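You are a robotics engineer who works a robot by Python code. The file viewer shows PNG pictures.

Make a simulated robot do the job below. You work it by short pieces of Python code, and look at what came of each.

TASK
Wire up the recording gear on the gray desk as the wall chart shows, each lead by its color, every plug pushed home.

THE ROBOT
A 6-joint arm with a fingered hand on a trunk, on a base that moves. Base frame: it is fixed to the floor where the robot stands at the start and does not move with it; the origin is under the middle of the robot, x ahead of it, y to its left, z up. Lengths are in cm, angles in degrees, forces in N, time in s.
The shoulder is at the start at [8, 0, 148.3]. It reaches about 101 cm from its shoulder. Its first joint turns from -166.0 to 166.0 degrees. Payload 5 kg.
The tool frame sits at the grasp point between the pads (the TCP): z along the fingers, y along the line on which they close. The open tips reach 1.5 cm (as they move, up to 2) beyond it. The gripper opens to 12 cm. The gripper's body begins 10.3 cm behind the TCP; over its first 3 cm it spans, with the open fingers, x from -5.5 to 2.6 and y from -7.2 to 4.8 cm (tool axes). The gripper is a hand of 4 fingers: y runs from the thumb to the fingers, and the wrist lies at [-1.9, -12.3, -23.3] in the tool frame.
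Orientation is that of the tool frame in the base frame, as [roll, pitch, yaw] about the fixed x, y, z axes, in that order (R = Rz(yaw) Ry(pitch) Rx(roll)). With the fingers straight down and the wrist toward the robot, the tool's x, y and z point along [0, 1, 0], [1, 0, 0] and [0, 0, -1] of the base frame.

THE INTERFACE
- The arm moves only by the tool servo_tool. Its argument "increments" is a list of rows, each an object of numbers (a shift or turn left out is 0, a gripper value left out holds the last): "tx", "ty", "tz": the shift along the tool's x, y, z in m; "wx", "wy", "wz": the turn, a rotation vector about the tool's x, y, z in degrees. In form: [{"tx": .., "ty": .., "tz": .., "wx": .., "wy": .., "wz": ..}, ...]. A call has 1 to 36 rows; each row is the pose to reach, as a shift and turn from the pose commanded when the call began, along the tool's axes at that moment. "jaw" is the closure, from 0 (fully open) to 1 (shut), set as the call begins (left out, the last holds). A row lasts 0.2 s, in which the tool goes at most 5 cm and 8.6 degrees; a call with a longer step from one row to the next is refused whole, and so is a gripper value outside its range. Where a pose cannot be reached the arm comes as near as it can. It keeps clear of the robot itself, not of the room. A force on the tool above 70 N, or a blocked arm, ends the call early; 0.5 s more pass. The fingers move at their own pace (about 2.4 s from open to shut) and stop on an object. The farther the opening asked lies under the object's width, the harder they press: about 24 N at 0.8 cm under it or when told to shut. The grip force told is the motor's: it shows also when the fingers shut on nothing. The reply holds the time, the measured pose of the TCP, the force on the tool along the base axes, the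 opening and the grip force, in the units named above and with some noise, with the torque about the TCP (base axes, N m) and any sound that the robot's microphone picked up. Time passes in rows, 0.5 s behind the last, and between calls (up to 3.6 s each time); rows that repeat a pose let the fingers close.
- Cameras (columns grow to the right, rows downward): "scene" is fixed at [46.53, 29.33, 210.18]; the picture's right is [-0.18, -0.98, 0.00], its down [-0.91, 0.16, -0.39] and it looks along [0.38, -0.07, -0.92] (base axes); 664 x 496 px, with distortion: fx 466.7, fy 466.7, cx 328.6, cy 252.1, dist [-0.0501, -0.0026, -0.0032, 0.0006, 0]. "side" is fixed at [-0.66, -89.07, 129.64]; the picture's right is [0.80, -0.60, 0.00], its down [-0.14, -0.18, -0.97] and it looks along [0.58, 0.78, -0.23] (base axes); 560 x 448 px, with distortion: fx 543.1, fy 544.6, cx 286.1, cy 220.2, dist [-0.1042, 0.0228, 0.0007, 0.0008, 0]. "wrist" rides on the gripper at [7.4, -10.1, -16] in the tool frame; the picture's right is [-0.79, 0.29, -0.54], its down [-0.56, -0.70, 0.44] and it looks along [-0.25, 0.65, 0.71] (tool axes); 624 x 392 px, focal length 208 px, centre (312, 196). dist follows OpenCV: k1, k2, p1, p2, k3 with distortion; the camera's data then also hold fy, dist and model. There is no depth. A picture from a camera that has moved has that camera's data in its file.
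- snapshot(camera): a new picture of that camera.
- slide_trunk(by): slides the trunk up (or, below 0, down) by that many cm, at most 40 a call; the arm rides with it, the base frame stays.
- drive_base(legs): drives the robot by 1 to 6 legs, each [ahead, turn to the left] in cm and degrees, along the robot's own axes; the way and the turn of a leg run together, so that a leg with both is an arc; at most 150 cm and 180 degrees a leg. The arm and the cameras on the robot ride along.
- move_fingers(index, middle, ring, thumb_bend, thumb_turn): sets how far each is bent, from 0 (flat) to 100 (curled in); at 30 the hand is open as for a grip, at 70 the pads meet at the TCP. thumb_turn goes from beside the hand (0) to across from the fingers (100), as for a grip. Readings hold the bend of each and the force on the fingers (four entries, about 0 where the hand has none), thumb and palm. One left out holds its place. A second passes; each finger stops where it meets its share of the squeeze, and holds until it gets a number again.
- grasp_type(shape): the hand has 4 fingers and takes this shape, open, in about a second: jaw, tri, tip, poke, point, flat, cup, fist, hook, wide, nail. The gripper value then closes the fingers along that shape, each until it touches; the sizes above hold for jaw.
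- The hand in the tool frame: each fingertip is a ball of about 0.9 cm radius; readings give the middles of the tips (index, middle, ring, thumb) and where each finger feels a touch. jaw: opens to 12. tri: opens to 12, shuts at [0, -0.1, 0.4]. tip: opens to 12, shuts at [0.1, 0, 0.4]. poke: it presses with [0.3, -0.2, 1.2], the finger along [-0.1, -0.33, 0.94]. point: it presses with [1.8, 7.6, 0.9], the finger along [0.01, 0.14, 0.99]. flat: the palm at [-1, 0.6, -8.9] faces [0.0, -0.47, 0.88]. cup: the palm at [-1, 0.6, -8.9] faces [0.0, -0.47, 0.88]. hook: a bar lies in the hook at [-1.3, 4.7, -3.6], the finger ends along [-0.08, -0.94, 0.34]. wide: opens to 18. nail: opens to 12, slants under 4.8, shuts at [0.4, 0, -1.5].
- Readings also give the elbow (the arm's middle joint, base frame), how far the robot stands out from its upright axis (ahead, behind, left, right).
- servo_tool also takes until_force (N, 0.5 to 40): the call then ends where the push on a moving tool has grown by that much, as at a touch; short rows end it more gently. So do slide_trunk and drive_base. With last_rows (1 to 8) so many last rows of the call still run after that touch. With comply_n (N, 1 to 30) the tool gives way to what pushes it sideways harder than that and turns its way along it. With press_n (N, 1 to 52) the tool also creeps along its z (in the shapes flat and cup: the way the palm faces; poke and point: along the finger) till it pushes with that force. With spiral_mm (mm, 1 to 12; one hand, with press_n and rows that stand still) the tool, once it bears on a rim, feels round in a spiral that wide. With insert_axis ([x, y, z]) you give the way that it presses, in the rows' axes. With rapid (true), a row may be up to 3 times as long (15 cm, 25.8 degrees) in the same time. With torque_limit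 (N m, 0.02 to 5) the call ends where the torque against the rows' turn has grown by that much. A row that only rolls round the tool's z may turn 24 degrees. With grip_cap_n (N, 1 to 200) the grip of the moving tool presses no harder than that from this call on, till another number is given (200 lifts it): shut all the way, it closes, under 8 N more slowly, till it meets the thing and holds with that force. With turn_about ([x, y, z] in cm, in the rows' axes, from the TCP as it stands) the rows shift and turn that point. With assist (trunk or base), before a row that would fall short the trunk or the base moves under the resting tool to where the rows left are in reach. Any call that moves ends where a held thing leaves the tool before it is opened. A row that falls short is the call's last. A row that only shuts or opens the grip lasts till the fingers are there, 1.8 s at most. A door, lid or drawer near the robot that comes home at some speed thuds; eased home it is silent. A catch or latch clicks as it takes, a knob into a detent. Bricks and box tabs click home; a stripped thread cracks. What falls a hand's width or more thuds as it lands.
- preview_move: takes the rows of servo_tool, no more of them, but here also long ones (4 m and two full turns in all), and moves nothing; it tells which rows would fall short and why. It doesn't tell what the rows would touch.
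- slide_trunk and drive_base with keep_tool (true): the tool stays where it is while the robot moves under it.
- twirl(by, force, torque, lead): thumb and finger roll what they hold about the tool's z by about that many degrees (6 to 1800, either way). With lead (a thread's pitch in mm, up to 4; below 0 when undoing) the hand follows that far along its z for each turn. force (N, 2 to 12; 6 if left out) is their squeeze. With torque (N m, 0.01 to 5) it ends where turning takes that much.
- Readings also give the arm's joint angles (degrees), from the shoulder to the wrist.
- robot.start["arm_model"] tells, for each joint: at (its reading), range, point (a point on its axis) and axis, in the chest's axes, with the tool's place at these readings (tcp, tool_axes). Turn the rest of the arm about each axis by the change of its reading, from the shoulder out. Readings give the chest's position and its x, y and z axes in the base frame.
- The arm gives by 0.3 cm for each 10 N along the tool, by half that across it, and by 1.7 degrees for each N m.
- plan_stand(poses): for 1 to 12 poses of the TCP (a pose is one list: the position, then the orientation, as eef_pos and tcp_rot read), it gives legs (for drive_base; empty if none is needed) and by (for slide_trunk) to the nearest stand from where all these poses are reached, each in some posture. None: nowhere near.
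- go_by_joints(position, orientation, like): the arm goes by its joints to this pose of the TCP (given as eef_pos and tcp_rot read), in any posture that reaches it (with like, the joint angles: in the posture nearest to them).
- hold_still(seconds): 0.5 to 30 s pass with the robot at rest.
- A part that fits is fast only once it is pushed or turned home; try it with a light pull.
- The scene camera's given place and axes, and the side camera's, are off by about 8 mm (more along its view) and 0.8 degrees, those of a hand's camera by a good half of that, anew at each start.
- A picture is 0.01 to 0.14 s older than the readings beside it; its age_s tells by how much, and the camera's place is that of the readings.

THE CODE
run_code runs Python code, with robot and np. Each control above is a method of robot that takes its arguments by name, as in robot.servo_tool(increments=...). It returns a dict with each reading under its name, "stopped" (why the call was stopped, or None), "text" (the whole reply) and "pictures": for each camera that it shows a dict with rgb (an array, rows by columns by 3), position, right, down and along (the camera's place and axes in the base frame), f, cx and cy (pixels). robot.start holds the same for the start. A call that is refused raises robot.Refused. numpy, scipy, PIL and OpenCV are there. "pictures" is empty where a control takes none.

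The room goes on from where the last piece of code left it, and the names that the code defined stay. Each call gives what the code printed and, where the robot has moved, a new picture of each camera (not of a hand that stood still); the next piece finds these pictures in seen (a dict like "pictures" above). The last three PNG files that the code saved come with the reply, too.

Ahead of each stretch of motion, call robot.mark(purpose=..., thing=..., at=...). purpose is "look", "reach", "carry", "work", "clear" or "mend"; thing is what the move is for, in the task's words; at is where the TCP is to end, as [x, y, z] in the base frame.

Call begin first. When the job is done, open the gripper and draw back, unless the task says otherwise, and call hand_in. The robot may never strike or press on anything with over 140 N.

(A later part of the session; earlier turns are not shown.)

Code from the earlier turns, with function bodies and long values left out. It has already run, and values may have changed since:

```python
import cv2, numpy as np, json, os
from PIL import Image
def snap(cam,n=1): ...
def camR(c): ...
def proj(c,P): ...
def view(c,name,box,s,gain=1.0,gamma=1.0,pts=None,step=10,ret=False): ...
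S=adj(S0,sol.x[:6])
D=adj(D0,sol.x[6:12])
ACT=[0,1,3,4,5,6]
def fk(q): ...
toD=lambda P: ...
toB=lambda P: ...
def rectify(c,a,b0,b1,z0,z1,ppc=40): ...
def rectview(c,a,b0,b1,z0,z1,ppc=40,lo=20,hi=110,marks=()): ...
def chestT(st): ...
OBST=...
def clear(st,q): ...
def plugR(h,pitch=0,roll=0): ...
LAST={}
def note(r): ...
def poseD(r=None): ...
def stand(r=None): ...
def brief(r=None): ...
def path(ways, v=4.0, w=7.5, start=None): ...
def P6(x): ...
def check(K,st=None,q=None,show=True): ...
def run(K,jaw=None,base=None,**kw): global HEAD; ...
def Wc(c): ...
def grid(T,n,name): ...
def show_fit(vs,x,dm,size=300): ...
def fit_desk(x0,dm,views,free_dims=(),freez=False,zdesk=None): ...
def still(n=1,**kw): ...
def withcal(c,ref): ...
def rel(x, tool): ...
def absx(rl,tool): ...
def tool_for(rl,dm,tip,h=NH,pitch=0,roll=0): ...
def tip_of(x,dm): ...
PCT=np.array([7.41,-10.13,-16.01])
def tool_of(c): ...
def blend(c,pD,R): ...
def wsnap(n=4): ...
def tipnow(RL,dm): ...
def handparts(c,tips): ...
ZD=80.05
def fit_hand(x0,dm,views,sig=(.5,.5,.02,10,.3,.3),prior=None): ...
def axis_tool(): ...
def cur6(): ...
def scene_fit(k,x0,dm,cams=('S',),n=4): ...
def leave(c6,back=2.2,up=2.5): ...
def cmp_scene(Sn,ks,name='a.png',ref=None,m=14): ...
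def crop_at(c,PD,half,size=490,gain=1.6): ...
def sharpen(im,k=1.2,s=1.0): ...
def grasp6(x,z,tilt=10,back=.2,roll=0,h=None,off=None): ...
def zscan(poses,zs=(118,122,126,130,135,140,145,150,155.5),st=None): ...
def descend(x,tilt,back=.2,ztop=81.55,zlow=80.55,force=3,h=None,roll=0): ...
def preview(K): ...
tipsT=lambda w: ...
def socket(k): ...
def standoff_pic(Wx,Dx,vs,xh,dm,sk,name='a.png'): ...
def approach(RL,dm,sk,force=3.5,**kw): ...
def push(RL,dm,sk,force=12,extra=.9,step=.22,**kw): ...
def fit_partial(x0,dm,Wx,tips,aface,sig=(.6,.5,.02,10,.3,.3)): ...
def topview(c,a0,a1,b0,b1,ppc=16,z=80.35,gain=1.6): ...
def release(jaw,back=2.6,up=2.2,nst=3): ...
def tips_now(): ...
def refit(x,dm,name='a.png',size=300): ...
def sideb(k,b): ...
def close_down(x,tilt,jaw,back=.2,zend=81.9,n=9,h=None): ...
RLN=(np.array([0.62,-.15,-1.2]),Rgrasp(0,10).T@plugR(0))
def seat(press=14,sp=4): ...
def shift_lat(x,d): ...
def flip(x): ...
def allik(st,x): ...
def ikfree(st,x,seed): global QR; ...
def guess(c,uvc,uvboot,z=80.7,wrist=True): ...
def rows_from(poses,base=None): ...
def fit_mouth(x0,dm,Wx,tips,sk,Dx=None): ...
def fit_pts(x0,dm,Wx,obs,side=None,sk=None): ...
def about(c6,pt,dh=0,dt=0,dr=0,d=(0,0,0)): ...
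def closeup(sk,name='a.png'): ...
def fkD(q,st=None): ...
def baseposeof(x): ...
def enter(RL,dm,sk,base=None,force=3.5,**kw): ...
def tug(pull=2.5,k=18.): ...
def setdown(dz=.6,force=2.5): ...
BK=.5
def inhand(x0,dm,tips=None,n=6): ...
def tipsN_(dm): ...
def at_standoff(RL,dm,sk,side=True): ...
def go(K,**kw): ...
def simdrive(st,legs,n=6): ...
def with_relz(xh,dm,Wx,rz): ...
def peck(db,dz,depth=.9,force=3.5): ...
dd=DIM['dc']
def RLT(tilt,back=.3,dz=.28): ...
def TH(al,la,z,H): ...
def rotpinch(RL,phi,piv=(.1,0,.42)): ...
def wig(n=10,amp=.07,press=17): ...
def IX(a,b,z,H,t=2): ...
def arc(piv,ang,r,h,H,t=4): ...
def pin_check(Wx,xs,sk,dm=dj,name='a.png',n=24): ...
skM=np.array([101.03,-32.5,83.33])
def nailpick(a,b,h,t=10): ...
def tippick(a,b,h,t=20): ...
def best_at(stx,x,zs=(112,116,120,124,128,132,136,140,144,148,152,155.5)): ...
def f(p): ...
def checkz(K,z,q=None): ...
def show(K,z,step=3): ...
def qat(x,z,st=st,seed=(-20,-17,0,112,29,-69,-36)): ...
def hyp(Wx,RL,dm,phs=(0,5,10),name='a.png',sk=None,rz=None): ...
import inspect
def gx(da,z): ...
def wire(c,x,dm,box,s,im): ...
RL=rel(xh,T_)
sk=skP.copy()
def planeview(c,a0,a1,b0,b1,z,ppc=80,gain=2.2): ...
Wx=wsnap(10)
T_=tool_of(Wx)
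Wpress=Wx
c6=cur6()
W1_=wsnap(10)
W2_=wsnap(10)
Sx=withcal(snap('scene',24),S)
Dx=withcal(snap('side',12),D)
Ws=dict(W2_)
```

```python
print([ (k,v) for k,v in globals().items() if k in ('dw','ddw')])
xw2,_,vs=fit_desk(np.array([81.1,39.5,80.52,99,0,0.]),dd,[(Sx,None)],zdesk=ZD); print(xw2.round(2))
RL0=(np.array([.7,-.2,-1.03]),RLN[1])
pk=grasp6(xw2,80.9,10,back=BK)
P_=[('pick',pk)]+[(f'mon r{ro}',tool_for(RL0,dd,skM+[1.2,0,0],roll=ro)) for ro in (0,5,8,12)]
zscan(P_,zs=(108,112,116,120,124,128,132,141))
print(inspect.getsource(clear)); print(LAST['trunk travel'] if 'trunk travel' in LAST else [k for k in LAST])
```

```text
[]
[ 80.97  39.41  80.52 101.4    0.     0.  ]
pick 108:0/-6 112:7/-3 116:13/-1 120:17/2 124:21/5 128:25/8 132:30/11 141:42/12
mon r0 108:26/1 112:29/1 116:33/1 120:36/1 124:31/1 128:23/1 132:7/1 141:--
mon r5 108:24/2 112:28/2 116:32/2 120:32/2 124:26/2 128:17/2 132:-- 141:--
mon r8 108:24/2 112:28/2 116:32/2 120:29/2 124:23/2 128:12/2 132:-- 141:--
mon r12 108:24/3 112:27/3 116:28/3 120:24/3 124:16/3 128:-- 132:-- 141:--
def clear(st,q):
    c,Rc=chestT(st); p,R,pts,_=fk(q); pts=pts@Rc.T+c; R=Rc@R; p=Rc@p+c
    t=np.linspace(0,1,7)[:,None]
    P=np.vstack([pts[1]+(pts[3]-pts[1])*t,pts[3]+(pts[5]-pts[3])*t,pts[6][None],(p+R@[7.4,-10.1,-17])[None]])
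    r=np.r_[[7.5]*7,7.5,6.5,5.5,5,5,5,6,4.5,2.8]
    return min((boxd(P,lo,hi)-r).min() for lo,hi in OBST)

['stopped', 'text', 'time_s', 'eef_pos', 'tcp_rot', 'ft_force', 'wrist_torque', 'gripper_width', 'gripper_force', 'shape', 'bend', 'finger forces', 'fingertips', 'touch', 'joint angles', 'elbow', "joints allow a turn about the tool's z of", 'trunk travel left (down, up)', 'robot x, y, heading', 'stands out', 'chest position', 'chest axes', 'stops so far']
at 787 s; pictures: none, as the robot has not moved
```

```python
c6=cur6()
robot.mark(purpose='clear',thing='black plug in recorder POWER',at=toB(c6[:3]+[-2,0,2]).round(1).tolist())
hov=grasp6(xw2,83.0,10,back=1.2)
ways=[c6+[-1.3,0,1.5,0,0,0],[94.5,26.5,87,12,8,11],[88,32,88,52,9,5],[82.7,36.5,84.5,92,10,0],hov]
K=path(ways,v=3.8,w=7.8); show(K,141)
run(np.array([c6+[.08,0,0,0,0,0]]*3),jaw=.82)
robot.mark(purpose='reach',thing='white plug',at=toB(hov[:3]).round(1).tolist())
go(path(ways,v=3.8,w=7.8))
xw2,Wx=refit(xw2,dd,name='b.png',size=400)
Ws=dict(Wx); Ws['rgb']=sharpen(Wx['rgb'].astype(np.float32),.7)
view(Ws,'a.png',(220,150,420,330),5,1.6,.8,step=10)
```

```text
rows 16 maxerr 0.0 margins [129.  70.  44. 136.  17.  61.] clear 11.4 qend [-33.   4.  98.   1. -64.  14.]
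   J2min 4.0 J4 50.0 103.0 J6 -98.0
t=788.1 p=[99.19 25.71 82.25] htr=[-2.3  7.1 13.5] F=[-0.6  0.7 -1.1] T=[0.   0.01 0.02] w=2.28 g=0.1 ff=[0.1, 0.1, 0.1, 0.0, 0.0, 0.0] tips=[0.35, 1.99, -1.56],[0.27, -2.13, -1.64] q=[-27.  44.  41. -24. -87. 113.] stop=None
   > mean force: [0.21, -0.24, -0.3]
   > joints allow a turn about the tool's z of: [10.0, -170.0]
   > stops so far: 1
rows 16 maxerr 0.0 margins [129.  70.  44. 136.  17.  60.] clear 11.3 qend [-33.   4.  98.   1. -64.  14.]
t=791.8 p=[81.19 38.08 81.36] htr=[101.1  10.   -0.4] F=[0.5 0.9 0.8] T=[0.03 0.03 0.05] w=2.26 g=0.1 ff=[0.1, 0.0, 0.0, 0.1, 0.0, 0.0] tips=[0.35, 1.99, -1.56],[0.27, -2.13, -1.64] q=[-33.   4.  98.   1. -63.  15.] stop=None
   > joints allow a turn about the tool's z of: [120.0, -180.0]
   > stops so far: 1
refit [81.   39.48 80.52 98.34  0.    0.  ] moved [ 0.03  0.07 -3.06]
at 792 s; pictures: scene, wrist, side, b.png, a.png
```

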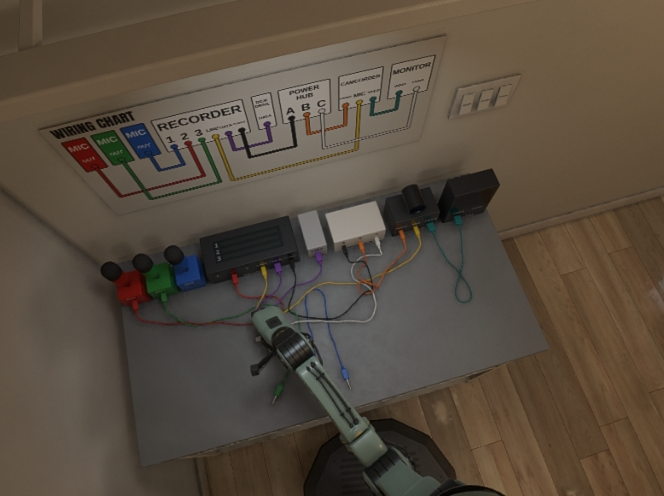

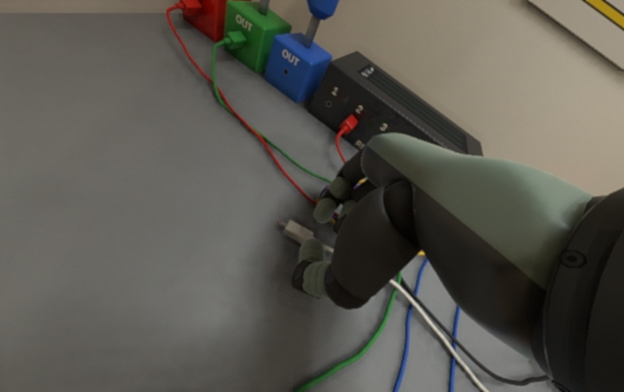

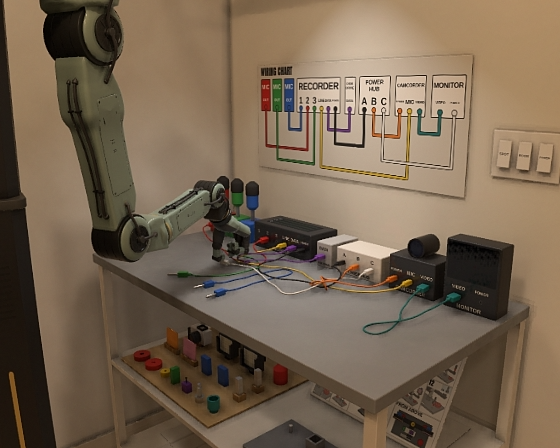

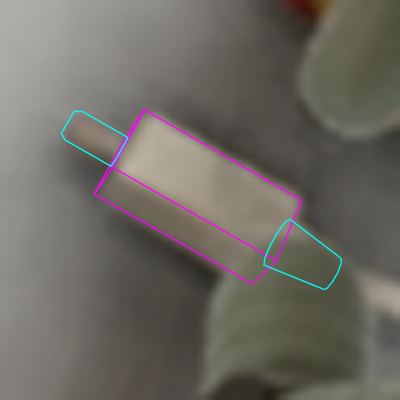

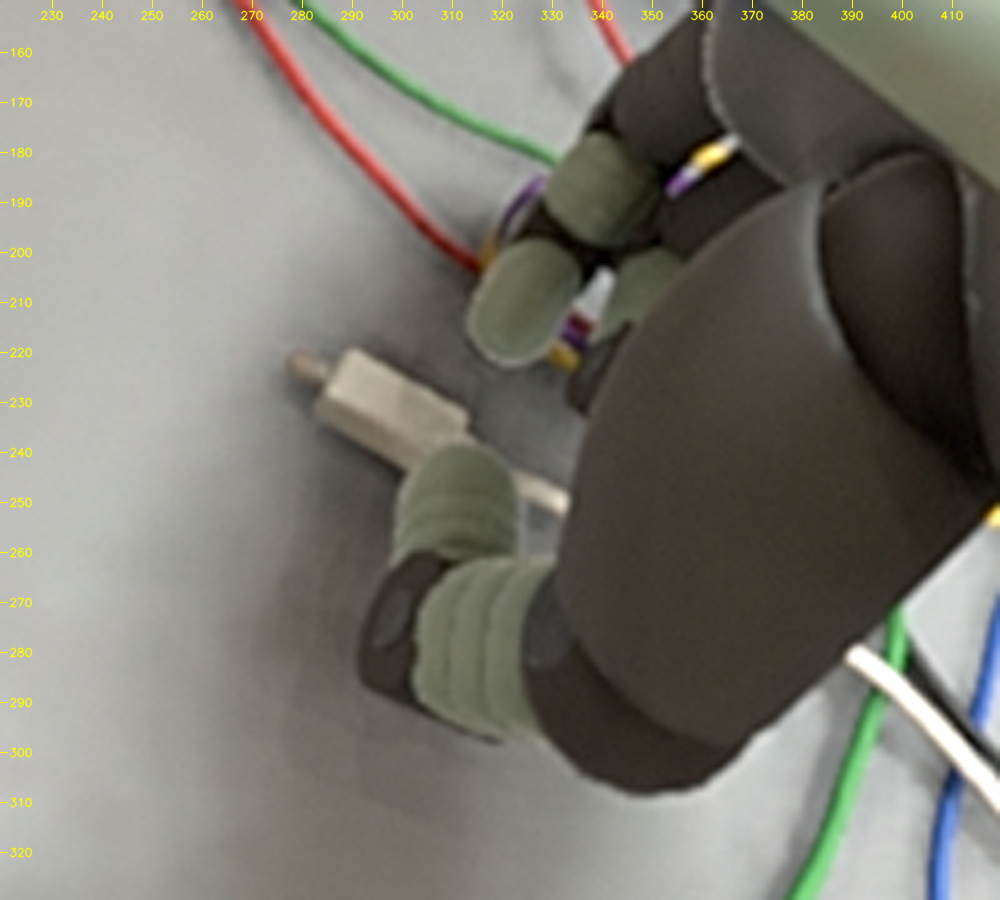

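```python
descend(xw2,10,back=BK,ztop=81.55,zlow=80.55)
still(2,jaw=1.0,press_n=3)
xh,Wx,vs=inhand(xw2,dd); RL=rel(xh,tool_of(Wx)); print(xh.round(2),RL[0].round(2))
grid(show_fit(vs,xh,dd,400),1,'a.png')
RO=6; so=tool_for(RL,dd,skM-[2.5,0,-.07],roll=RO); fin=tool_for(RL,dd,skM+[1.8,0,0],roll=RO); c6=cur6(); print(so.round(2))
waysA=[c6+[0,0,1.3,0,0,0],[81.5,33,88,90,10,0],[83,16,99,58,10,0],[85,-4,106,22,10,2],[86.5,-13,108,8,10,4]]
KA=path(waysA,v=4.2,w=7); e,mg,cl,qs=checkz(KA,141); print(qs[:,5].min(),qs[:,1].min())
st_=np.array(waysA[-1],float)-[0,0,21,0,0,0]
waysB=[[88.5,-24,86.5,-2,10,RO],[90.5,-35,85,-6,10,RO],so]
KB=np.vstack([path(waysB,v=2,w=5,start=st_),fin]); s_=stand(); e,mg,cl,q2=check(KB,(s_[0],s_[1],s_[2],120),qs[-1]); print(q2[::3][:,ACT].round(0)); print(OBST)
```

```text
t=794.7 p=[81.04 39.03 79.43] htr=[98.5 10.2 -0.1] F=[ 0.5 -0.4  1.1] T=[-0.01 -0.01  0.03] w=2.26 g=0.0 ff=[0.0, 0.0, 0.0, 0.0, 0.5, 0.0] tips=[0.35, 1.99, -1.56],[0.27, -2.13, -1.64] q=[-35.   4.  95.  -2. -60.  20.] stop=stopped in row 11: the force on the tool changed by as much as was asked; the commanded pose now lies on the row's line, as far along as the tool got
   > touch: [-, -, -, [-0.22, -1.32, -0.61]]
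   > joints allow a turn about the tool's z of: [150.0, -150.0]
   > stops so far: 1
   > stopped in row 11: the force on the tool changed by as much as was asked; the commanded pose now lies on the row's line, as far along as the tool got
t=796.6 p=[81.06 39.07 79.4 ] htr=[98.5 10.2 -0.1] F=[0.5 0.4 2.5] T=[ 0.04 -0.04  0.02] w=0.57 g=24.1 ff=[20.1, 0.0, 0.0, 0.1, 20.5, 0.0] tips=[0.54, 1.09, -1.37],[0.14, -1.5, -1.77] q=[-35.   4.  95.  -2. -60.  20.] stop=None
   > mean force: [-0.07, -0.65, 4.04]
   > touch: [[0.15, 0.37, -1.04], -, -, [0.03, -0.85, -1.11]]
   > joints allow a turn about the tool's z of: [150.0, -150.0]
   > stops so far: 1
[ 80.86  39.35  80.53 102.97   0.     0.  ] [ 0.46 -0.23 -1.06]
[ 95.95 -32.6   82.26  -3.93   9.87   5.86]
rows 17 maxerr 0.0 margins [129.  69.  21. 138.   3. 123.] clear 13.9 qend [  10.   31.  108.  -26. -112.   49.]
-112.02010000554671 2.93703545151694
rows 17 maxerr 0.0 margins [138.  61.  33. 138.   3. 104.] clear 0.1 qend [ 20.  63.  35. -24. -77.  68.]
[[  11.   32.  107.  -26. -112.   50.]
 [  16.   37.   98.  -25. -109.   53.]
 [  20.   41.   88.  -24. -104.   55.]
 [  24.   46.   77.  -23.  -98.   56.]
 [  25.   51.   63.  -22.  -90.   59.]
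 [  22.   54.   55.  -23.  -85.   63.]]
[(array([ 56.8, -38. ,  76. ]), array([116.,  77.,  80.])), (array([ 118., -300.,    0.]), array([150., 300., 300.])), (array([-100.,   84.,    0.]), array([150., 120., 300.])), (array([101.5, -37. ,  80. ]), array([107.5, -23. ,  96.6])), (array([101.5, -20.3,  80. ]), array([111. ,  -6.6,  94. ])), (array([101.5,  -6.6,  80. ]), array([113. ,  49.5,  88.4])), (array([101.5,  51. ,  80. ]), array([109. ,  75.5,  87. ])), (array([103. ,  52.5,  80. ]), array([108,  74, 100]))]
at 797 s; pictures: scene, wrist, side, a.png
```

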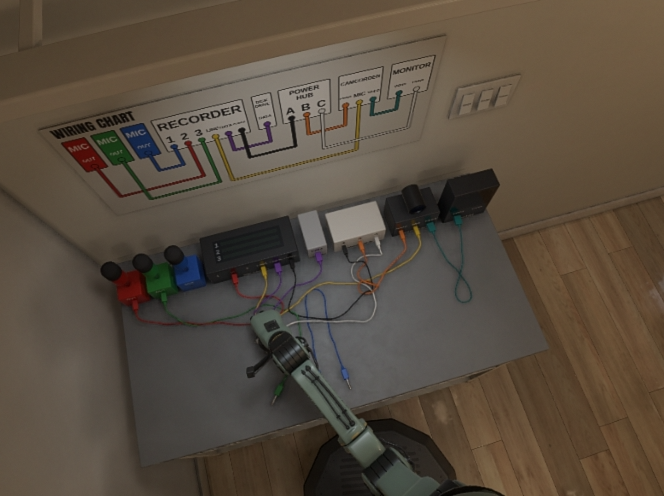

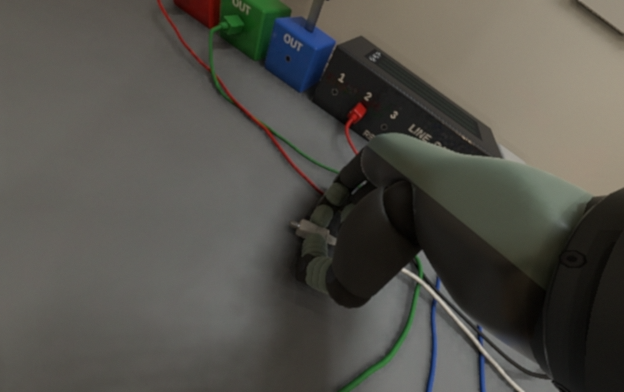

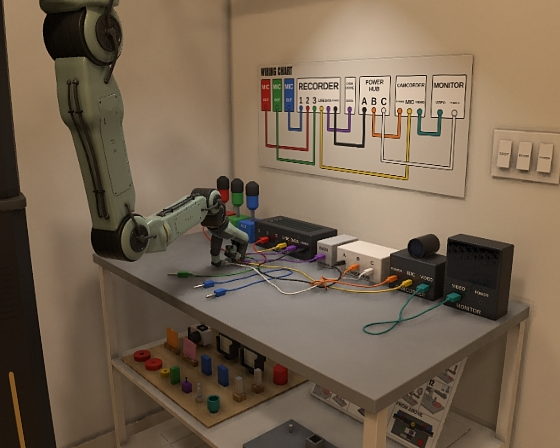

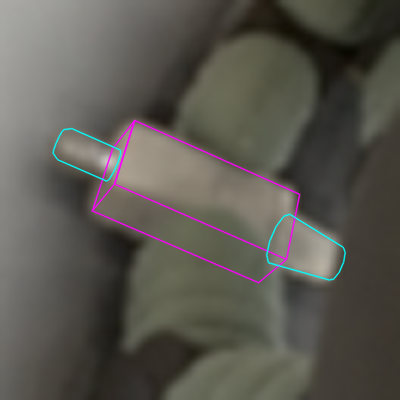

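```python
RO=9; so=tool_for(RL,dd,skM-[2.5,0,-.07],roll=RO); fin=tool_for(RL,dd,skM+[1.8,0,0],roll=RO); print(so.round(2))
waysA=[c6+[0,0,1.3,0,0,0],[81.8,33,88,90,10,0],[84.5,16,99,60,10,0],[87.5,-4,107,30,10,2],[89,-15,109.5,14,10,4]]
KA=path(waysA,v=4.2,w=7); e,mg,cl,qs=checkz(KA,141); print(qs[:,5].min(),qs[:,1].min())
st_=np.array(waysA[-1],float)-[0,0,23,0,0,0]
waysB=[[90,-25,86.3,2,10,7],[91,-35,85,-5,10,RO],so]
KB=np.vstack([path(waysB,v=2,w=5,start=st_),fin]); e,mg,cl,q2=check(KB,(s_[0],s_[1],s_[2],118),qs[-1]); print(q2[::3][:,ACT].round(0))
p,R=P6(fin); print('camera',(p+R@PCT).round(1))
c,Rc=chestT((s_[0],s_[1],s_[2],118)); pp,RR,pts,_=fk(q2[-1]); print((pts@Rc.T+c).round(1))
print([round(clear((s_[0],s_[1],s_[2],118),q),1) for q in q2])
```

```text
[ 95.95 -32.54  82.26  -3.96   9.65   8.85]
rows 17 maxerr 0.0 margins [129.  69.  24. 142.   6. 128.] clear 14.0 qend [  13.   35.  103.  -22. -109.   44.]
-109.36843801425796 3.2831472379097355
rows 16 maxerr 0.0 margins [137.  58.  32. 142.   6. 105.] clear -0.2 qend [ 21.  66.  34. -21. -79.  67.]
[[  14.   36.  102.  -22. -109.   45.]
 [  18.   41.   93.  -22. -107.   49.]
 [  22.   45.   83.  -21. -103.   52.]
 [  26.   51.   71.  -19.  -98.   55.]
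 [  25.   55.   58.  -20.  -91.   59.]
 [  21.   66.   34.  -21.  -79.   67.]]
camera [105.4 -25.5 100.6]
[[ 32.8  14.3 128.5]
 [ 32.8  14.3 118. ]
 [ 42.3   8.5 113. ]
 [ 65.8  -5.8 104.8]
 [ 75.5 -11.7 102.7]
 [ 95.  -23.5 106.5]
 [ 95.7 -26.9 100.4]]
[np.float64(-0.2), np.float64(0.6), np.float64(1.3), np.float64(2.1), np.float64(2.9), np.float64(3.8), np.float64(4.7), np.float64(5.6), np.float64(6.6), np.float64(7.6), np.float64(7.1), np.float64(5.4), np.float64(3.9), np.float64(2.7), np.float64(2.2), np.float64(2.1)]
at 797 s; pictures: none, as the robot has not moved
```

```python
waysA=[c6+[0,0,1.3,0,0,0],[81.8,33,88,90,10,0],[84.5,16,99,60,10,0],[87.5,-4,106,30,10,2],[89.7,-17,107.7,12,10,4]]
KA=path(waysA,v=4.2,w=7); e,mg,cl,qs=checkz(KA,141)
st_=np.array(waysA[-1],float)-[0,0,21,0,0,0]
waysB=[[90.3,-26,86.3,1,10,7],[91,-35,85,-5,10,RO],so]
KB=np.vstack([path(waysB,v=2,w=5,start=st_),fin]); e,mg,cl,q2=check(KB,(s_[0],s_[1],s_[2],120),qs[-1])
if cl>1.5 and e<.05:
    robot.mark(purpose='carry',thing='white plug to monitor POWER',at=toB(so[:3]).round(1).tolist())
    r=go(KA)
    if r and not r['stopped']:
        print(LAST['elbow'],stand())
        brief(note(robot.slide_trunk(by=120-stand()[3]))); print(LAST['elbow'],stand())
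        xh,Wx,vs=inhand(absx(RL,poseD()),dd); print(rel(xh,tool_of(Wx))[0].round(2),xh.round(1))
        grid(show_fit(vs,xh,dd,400),1,'b.png')
        Image.fromarray(rectview(Wc(Wx),101.03,-24,-38,80,88,ppc=50,lo=15,hi=80,marks=[(skM[1],skM[2])])).save('a.png')
```

```text
rows 17 maxerr 0.0 margins [129.  69.  24. 142.   8. 126.] clear 14.0 qend [  14.   35.   99.  -22. -106.   46.]
rows 15 maxerr 0.0 margins [137.  59.  29. 142.  10. 104.] clear 1.9 qend [ 21.  65.  31. -22. -76.  68.]
rows 17 maxerr 0.0 margins [129.  69.  24. 142.   8. 126.] clear 14.0 qend [  14.   35.   99.  -22. -106.   46.]
t=800.5 p=[ 89.69 -16.87 107.51] htr=[11.8  9.7  3.9] F=[-0.2  0.1 -0.2] T=[0.   0.03 0.  ] w=0.57 g=24.2 ff=[20.0, 0.0, 0.0, 0.1, 19.9, 0.1] tips=[0.54, 1.09, -1.37],[0.29, -1.52, -1.7] q=[  14.   35.   99.  -22. -106.   46.] stop=None
   > touch: [[0.27, 0.39, -1.07], -, -, [0.08, -0.8, -1.15]]
   > joints allow a turn about the tool's z of: [20.0, -150.0]
   > stops so far: 1
[56.37, 9.03, 109.98] (np.float64(24.945027623102597), np.float64(15.711820291826424), np.float64(-10.268358620147607), np.float64(141.01))
t=803.6 p=[ 89.72 -16.87  86.51] htr=[11.8  9.6  3.8] F=[ 0.5  0.1 -0.5] T=[-0.01 -0.02 -0.02] w=0.57 g=24.1 ff=[19.9, 0.0, 0.1, 0.1, 19.9, 0.1] tips=[0.54, 1.09, -1.37],[0.29, -1.52, -1.7] q=[  14.   35.   99.  -22. -105.   46.] stop=None
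   > touch: [[0.28, 0.35, -0.99], -, -, [0.06, -0.84, -1.05]]
   > stops so far: 1
[56.29, 9.04, 88.95] (np.float64(24.921811634122406), np.float64(15.784353166136432), np.float64(-10.268358620147607), np.float64(120.35))
[ 0.72 -0.5  -1.04] [ 90.2 -16.4  87.6  -2.1  -0.4   4. ]
at 804 s; pictures: scene, wrist, side, b.png, a.png
```

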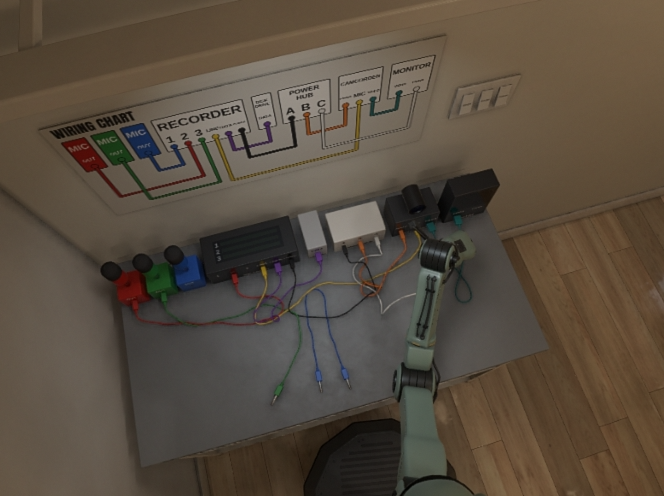

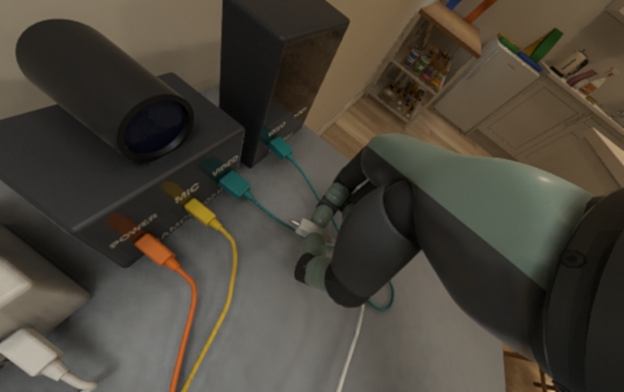

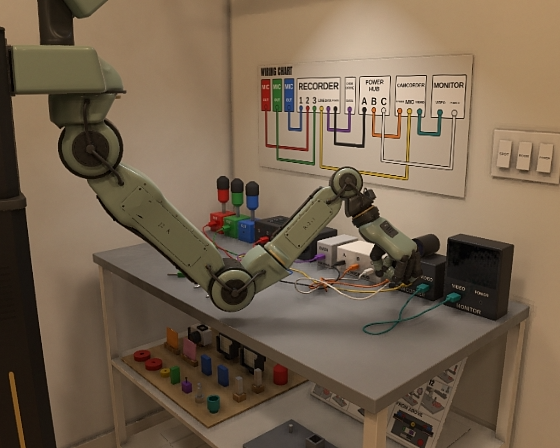

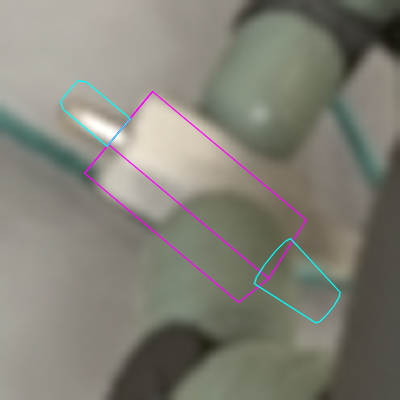

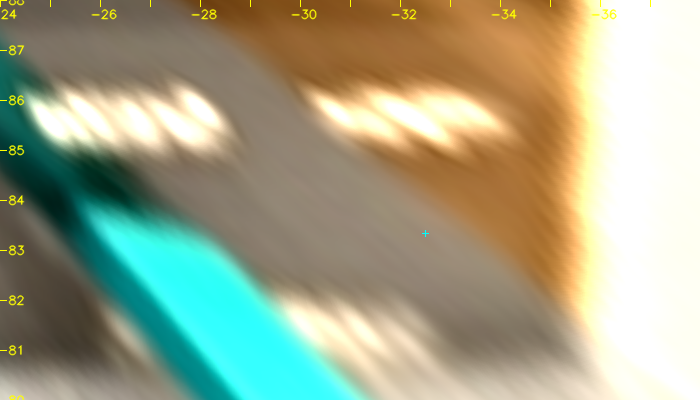

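```python
K=path([[90.3,-26,86.3,1,10,7],[91.3,-34.5,85,-5,10,RO]],v=1.6,w=4); check(K)
n0=int(np.argmax(K[:,1]<-25.5)); run(K[:n0+1])
run(K[n0+1:],base=P6(K[n0]),until_force=4)
if not LAST['stopped']:
    go(path([[93.8,-33.2,83.2,-4.5,10,RO],so],v=1.6,w=3))
Wx=wsnap(10); T_=tool_of(Wx); Ws=dict(Wx); Ws['rgb']=sharpen(Wx['rgb'].astype(np.float32),.7); box=(282,208,340,250); s=12
x0=absx(RL,T_); print(x0.round(2),(tip_of(x0,dd)-skM).round(2))
Image.fromarray(np.hstack([wire(Wc(Wx),x0,dd,np.array(box),s,view(Ws,'',box,s,1.5,.9,ret=True,step=0)),view(Ws,'',box,s,1.5,.9,ret=True,step=10)])).save('a.png')
Sx=withcal(snap('scene',12),S); Image.fromarray(topview(Sx,58,104,-38,46,ppc=13)).save('c.png')
```

```text
rows 13 maxerr 0.0 margins [138.  73.  49. 142.  10. 115.] clear 2.0 qend [ 26.  51.  64. -19. -93.  57.]
t=805.5 p=[ 90.38 -26.59  86.14] htr=[ 0.7 10.   7.5] F=[-0.3 -0.1 -0.4] T=[ 0.02 -0.03 -0.03] w=0.56 g=23.9 ff=[19.9, 0.0, 0.0, 0.0, 20.0, 0.0] tips=[0.48, 0.98, -1.42],[0.29, -1.52, -1.7] q=[  21.   43.   83.  -20. -101.   53.] stop=None
   > touch: [[0.17, 0.43, -0.96], -, -, [0.06, -0.81, -1.13]]
   > joints allow a turn about the tool's z of: [40.0, -140.0]
   > stops so far: 1
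t=809.1 p=[ 91.58 -34.5   85.08] htr=[-4.8 10.   9.2] F=[-0.2 -1.  -0.9] T=[ 0.02 -0.    0.01] w=0.51 g=23.7 ff=[19.9, 0.0, 0.0, 0.1, 20.0, 0.0] tips=[0.48, 0.98, -1.42],[0.29, -1.52, -1.7] q=[ 26.  52.  64. -19. -93.  58.] stop=None
   > touch: [[0.11, 0.42, -1.09], -, -, [0.1, -0.71, -1.21]]
   > joints allow a turn about the tool's z of: [30.0, -120.0]
   > stops so far: 1
rows 5 maxerr 0.0 margins [138.  69.  50. 144.  23. 110.] clear 2.2 qend [ 23.  55.  52. -20. -86.  62.]
t=810.8 p=[ 95.75 -32.45  82.19] htr=[-3.9  9.8  8.7] F=[0.  0.2 0.5] T=[ 0.01 -0.03  0.01] w=0.51 g=11.2 ff=[15.7, 0.1, 0.0, 0.1, 15.9, 0.0] tips=[0.57, 0.99, -1.56],[0.28, -1.46, -1.57] q=[ 23.  54.  54. -20. -86.  62.] stop=None
   > touch: [[0.16, 0.39, -1.04], -, -, [0.25, -0.8, -1.28]]
   > joints allow a turn about the tool's z of: [20.0, -110.0]
   > stops so far: 1
[ 96.01 -32.41  83.34   0.44   0.18   8.85] [-2.72  0.11  0.02]
at 811 s; pictures: scene, wrist, side, a.png, c.png
```

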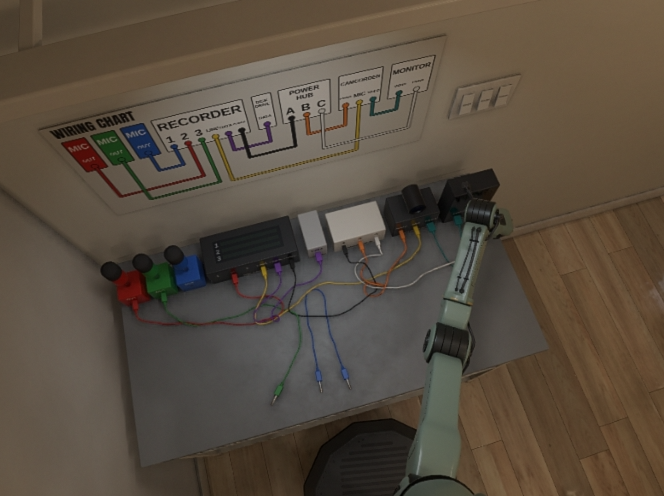

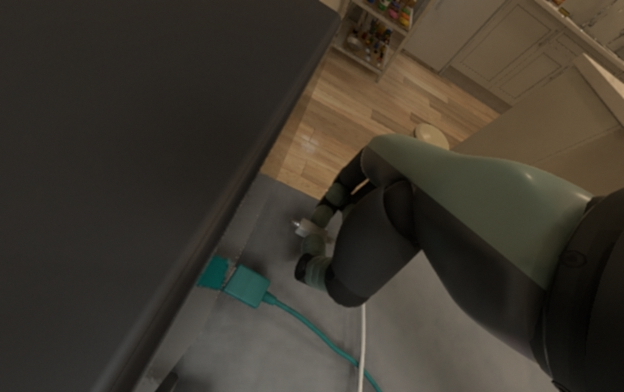

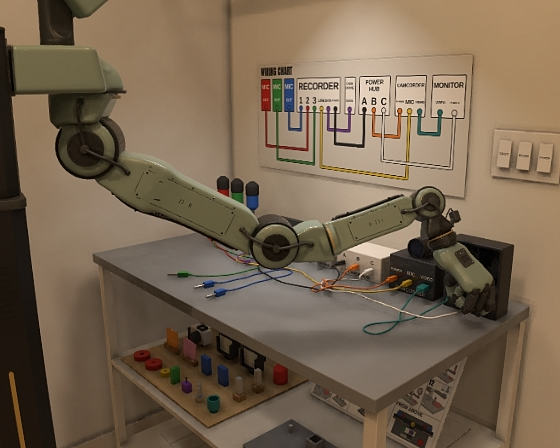

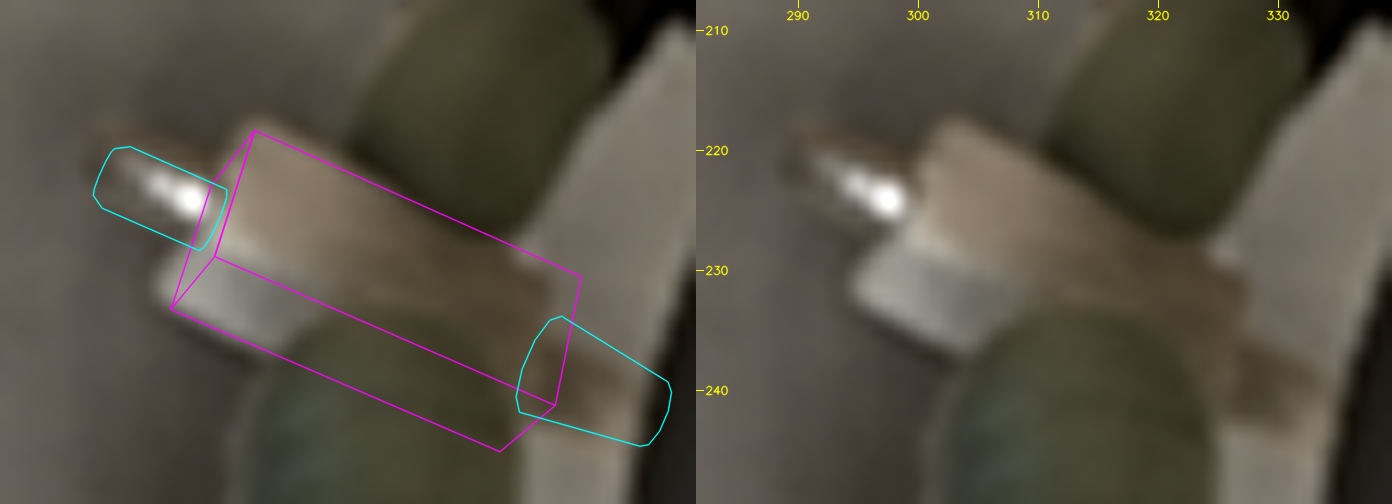

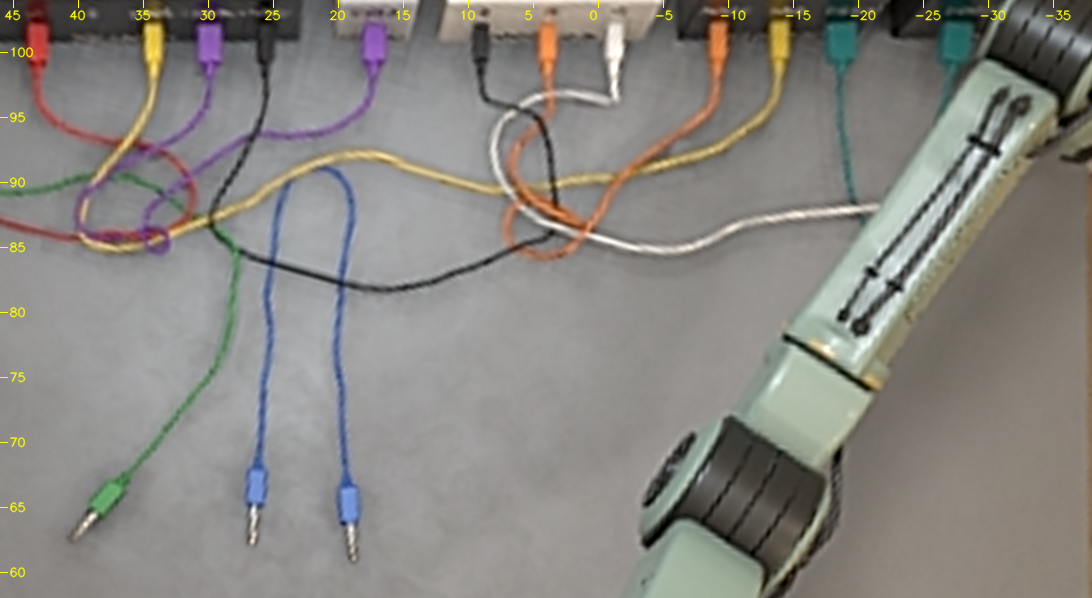

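```python
tips=[LAST['fingertips'][0],0,0,LAST['fingertips'][3]]; T=[]; out=[]
for ph in (-3,1,5):
    x0=absx(RL,T_); x0[4]+=ph; x0[3]-=3; x0[0]+=.1
    x1,vs,c=fit_hand(x0,dd,[(Wx,tips)],sig=(.3,.3,.02,8,.2,.3)); print(ph,x1.round(2),(tip_of(x1,dd)-skM).round(2),round(c)); out.append(x1)
    T.append(wire(Wc(Wx),x1,dd,np.array(box),s,view(Ws,'',box,s,1.7,.8,ret=True,step=0)))
T.append(view(Ws,'',box,s,1.7,.8,ret=True,step=10))
Image.fromarray(np.vstack([np.hstack(T[:2]),np.hstack(T[2:])])).save('a.png')
Image.fromarray(planeview(Wc(Wx),94.5,101.5,-35,-24,83.8,ppc=90,gain=2.2)).save('b.png')
print(socket('monV'),socket('monP'),toD(Wc(Wx)['position']))
P=toB(skM); T=[]
for k,v in list(globals().items()):
    if isinstance(v,dict) and 'rgb' in v and v['rgb'].shape[1]==624 and k not in ('Ws','_','c','cc','c2','v','cc_'):
        cc_=Wc(v); q=(P-cc_['position'])@camR(cc_).T
        if q[2]>0:
            u=proj(cc_,P)[0]; pd=toD(cc_['position'])
            if 0<u[0]<624 and 0<u[1]<392 and pd[0]<96: print(k,u.round(0),pd.round(0),np.linalg.norm(pd-skM).round(0))
```

```text
-3 [ 95.91 -32.33  83.34  -7.31  -2.81   8.89] [-2.84 -0.12 -0.1 ] 756
1 [ 95.93 -32.33  83.34  -5.49   1.21   8.86] [-2.81 -0.05  0.06] 748
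5 [ 95.93 -32.33  83.34  -3.36   5.2    8.88] [-2.82  0.04  0.22] 717
[101.01674955 -26.62704245  83.33      ] [101.03613797 -32.59597359  83.33      ] [100.50430208 -25.06593044 100.61599051]
W [306. 149.] [ 49. -21. 125.] 68.0
W2 [370. 342.] [ 79.   4. 126.] 60.0
W3 [426. 150.] [ 79.  19. 105.] 60.0
W4 [449. 125.] [ 76.  17. 102.] 58.0
W5 [454. 111.] [76. 17. 99.] 57.0
W6 [454. 110.] [76. 17. 99.] 57.0
W7 [440. 127.] [ 76.  17. 103.] 59.0
Wa [432. 105.] [75. 23. 98.] 63.0
Wb [485. 158.] [ 66.  21. 100.] 66.0
Wd_ [287.  32.] [89.  9. 96.] 45.0
Wm2 [136.  25.] [94. -3. 97.] 33.0
Wweave [431. 113.] [ 82.  44. 105.] 81.0
Wh [312.  99.] [92. 19. 98.] 54.0
at 811 s; pictures: a.png, b.png
```

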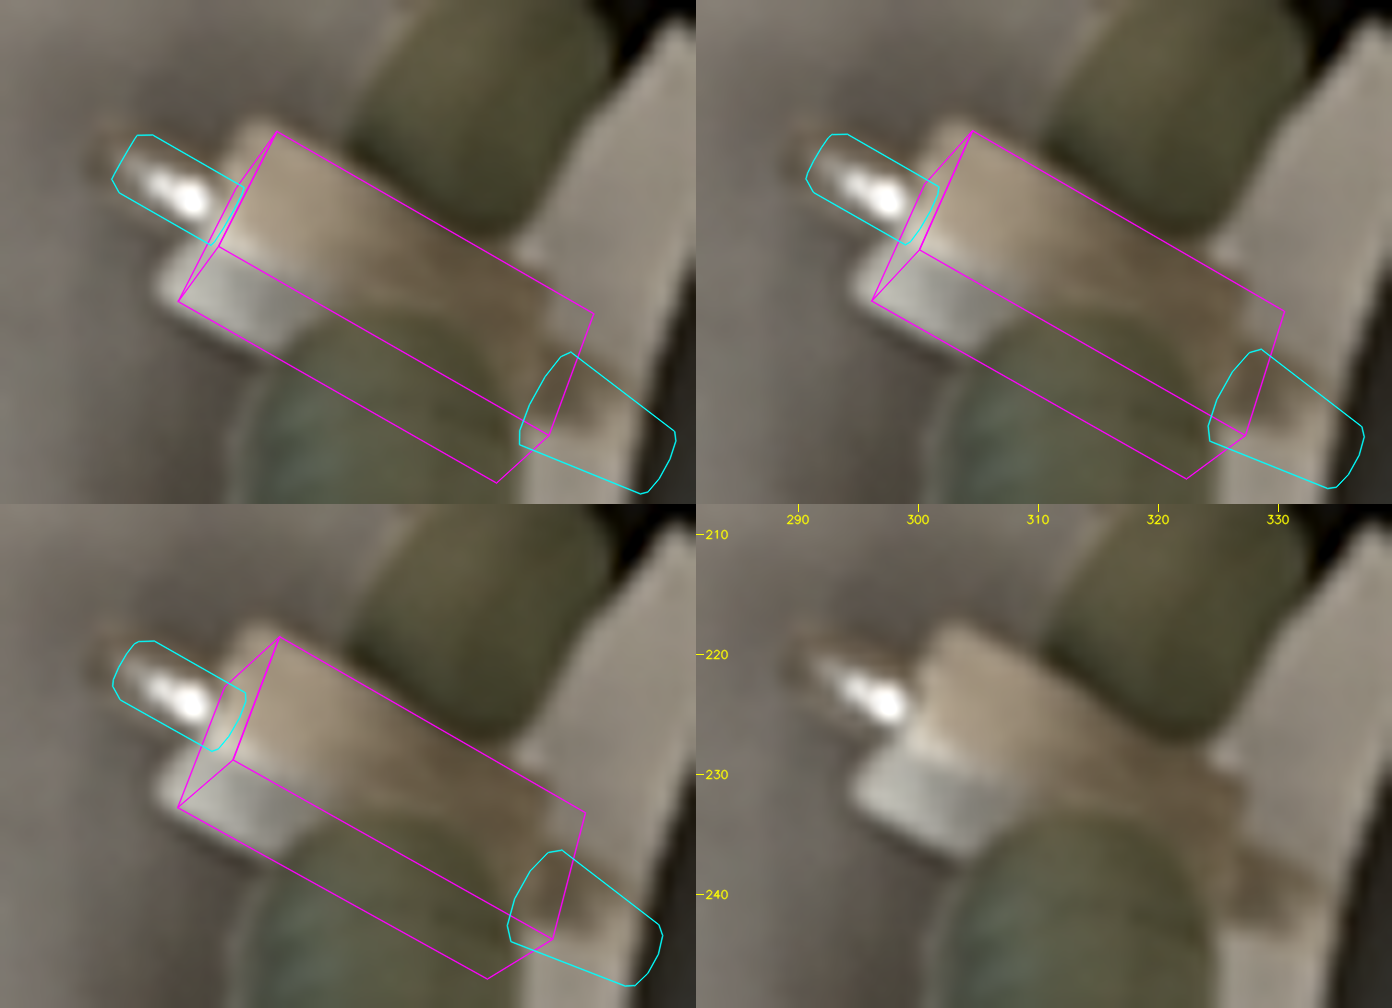

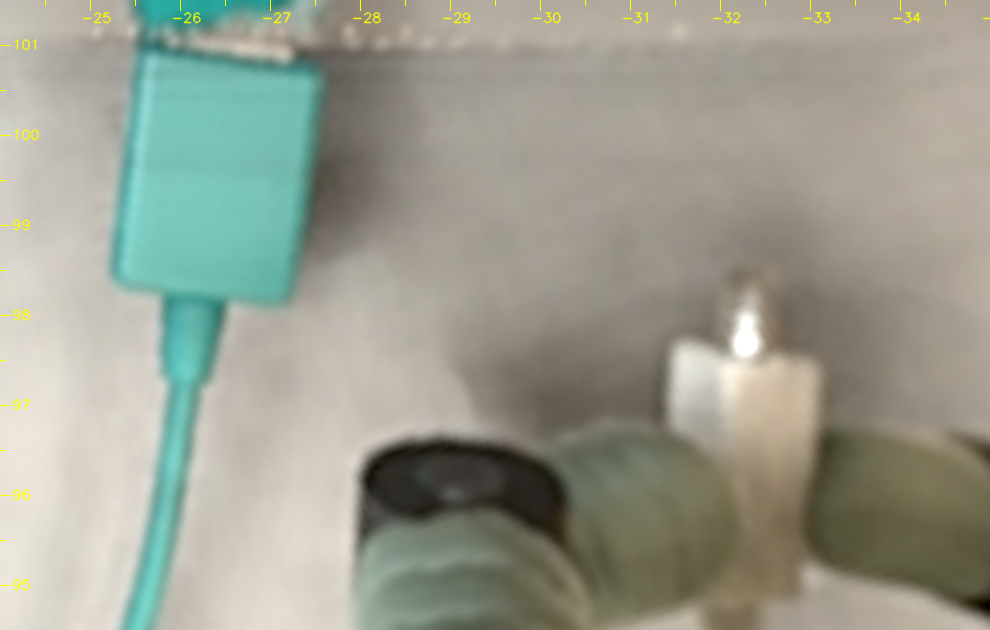

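```python
from scipy.optimize import least_squares
def ptfit(Wx,x0,dm,obs):
    def f(p):
        x=x0.copy(); x[[0,1,3]]=p; R=plugR(*x[3:6])
        return np.concatenate([w*(proj(Wc(Wx),toB(x[:3]+R@np.array(q)))[0]-np.array(u)) for q,u,w in obs])
    r=least_squares(f,x0[[0,1,3]]); x=x0.copy(); x[[0,1,3]]=r.x; return x,r.fun
L,Wd,H=dd[0]/2-.04,dd[1]/2-.04,dd[2]/2-.04
obs=[((dd[0]/2+dd[3],0,0),(289.0,220.0),1.5),((L,-Wd,H),(302.3,217.5),1),((L,Wd,-H),(294.3,231.8),1),((-L,-Wd,H),(327.3,230.8),1),((-dd[0]/2-.5,0,0),(329.7,240.3),.7)]
T=[];out=[]
for ph in (-2,2,6):
    x0=absx(RL,T_); x0[4]+=ph; x1,res=ptfit(Wx,x0,dd,obs); print(ph,x1.round(2),(tip_of(x1,dd)-skM).round(2),res.round(1),(res**2).sum().round(2)); out.append(x1)
    T.append(wire(Wc(Wx),x1,dd,np.array(box),s,view(Ws,'',box,s,1.7,.8,ret=True,step=0)))
T.append(view(Ws,'',box,s,1.7,.8,ret=True,step=10))
Image.fromarray(np.vstack([np.hstack(T[:2]),np.hstack(T[2:])])).save('a.png')
T=[]
for k in ('W','Wd_','Wm2','Wh','D0','D1'):
    c_=Wc(globals()[k]) if k[0]=='W' else withcal(globals()[k],D)
    im=rectify(c_,101.03,-24,-36,81,86.5,50); g=im.mean(-1); lo,hi=np.percentile(g,1),np.percentile(g,85)
    T.append(rectview(c_,101.03,-24,-36,81,86.5,ppc=50,lo=lo-3,hi=hi+20,marks=[(-26.63,83.33),(-32.5,83.33)]))
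Image.fromarray(np.vstack([np.hstack(T[i:i+2]) for i in (0,2,4)])).save('b.png')
```

```text
-2 [ 96.17 -32.41  83.34  -3.29  -1.82   8.85] [-2.56 -0.04 -0.06] [-0.2 -0.1 -0.7  0.3  0.4 -0.5  0.6  0.2 -0.  -0. ] 1.36
2 [ 96.18 -32.41  83.34  -1.62   2.18   8.85] [-2.55  0.03  0.1 ] [ 0.  -0.  -0.5  0.4  0.4 -0.4  0.3  0.2 -0.4 -0.2] 0.98
6 [ 9.619e+01 -3.240e+01  8.334e+01 -7.000e-02  6.180e+00  8.850e+00] [-2.55  0.1   0.26] [ 0.3  0.1 -0.3  0.4  0.4 -0.3 -0.1  0.1 -0.8 -0.3] 1.44
at 811 s; pictures: a.png, b.png
```

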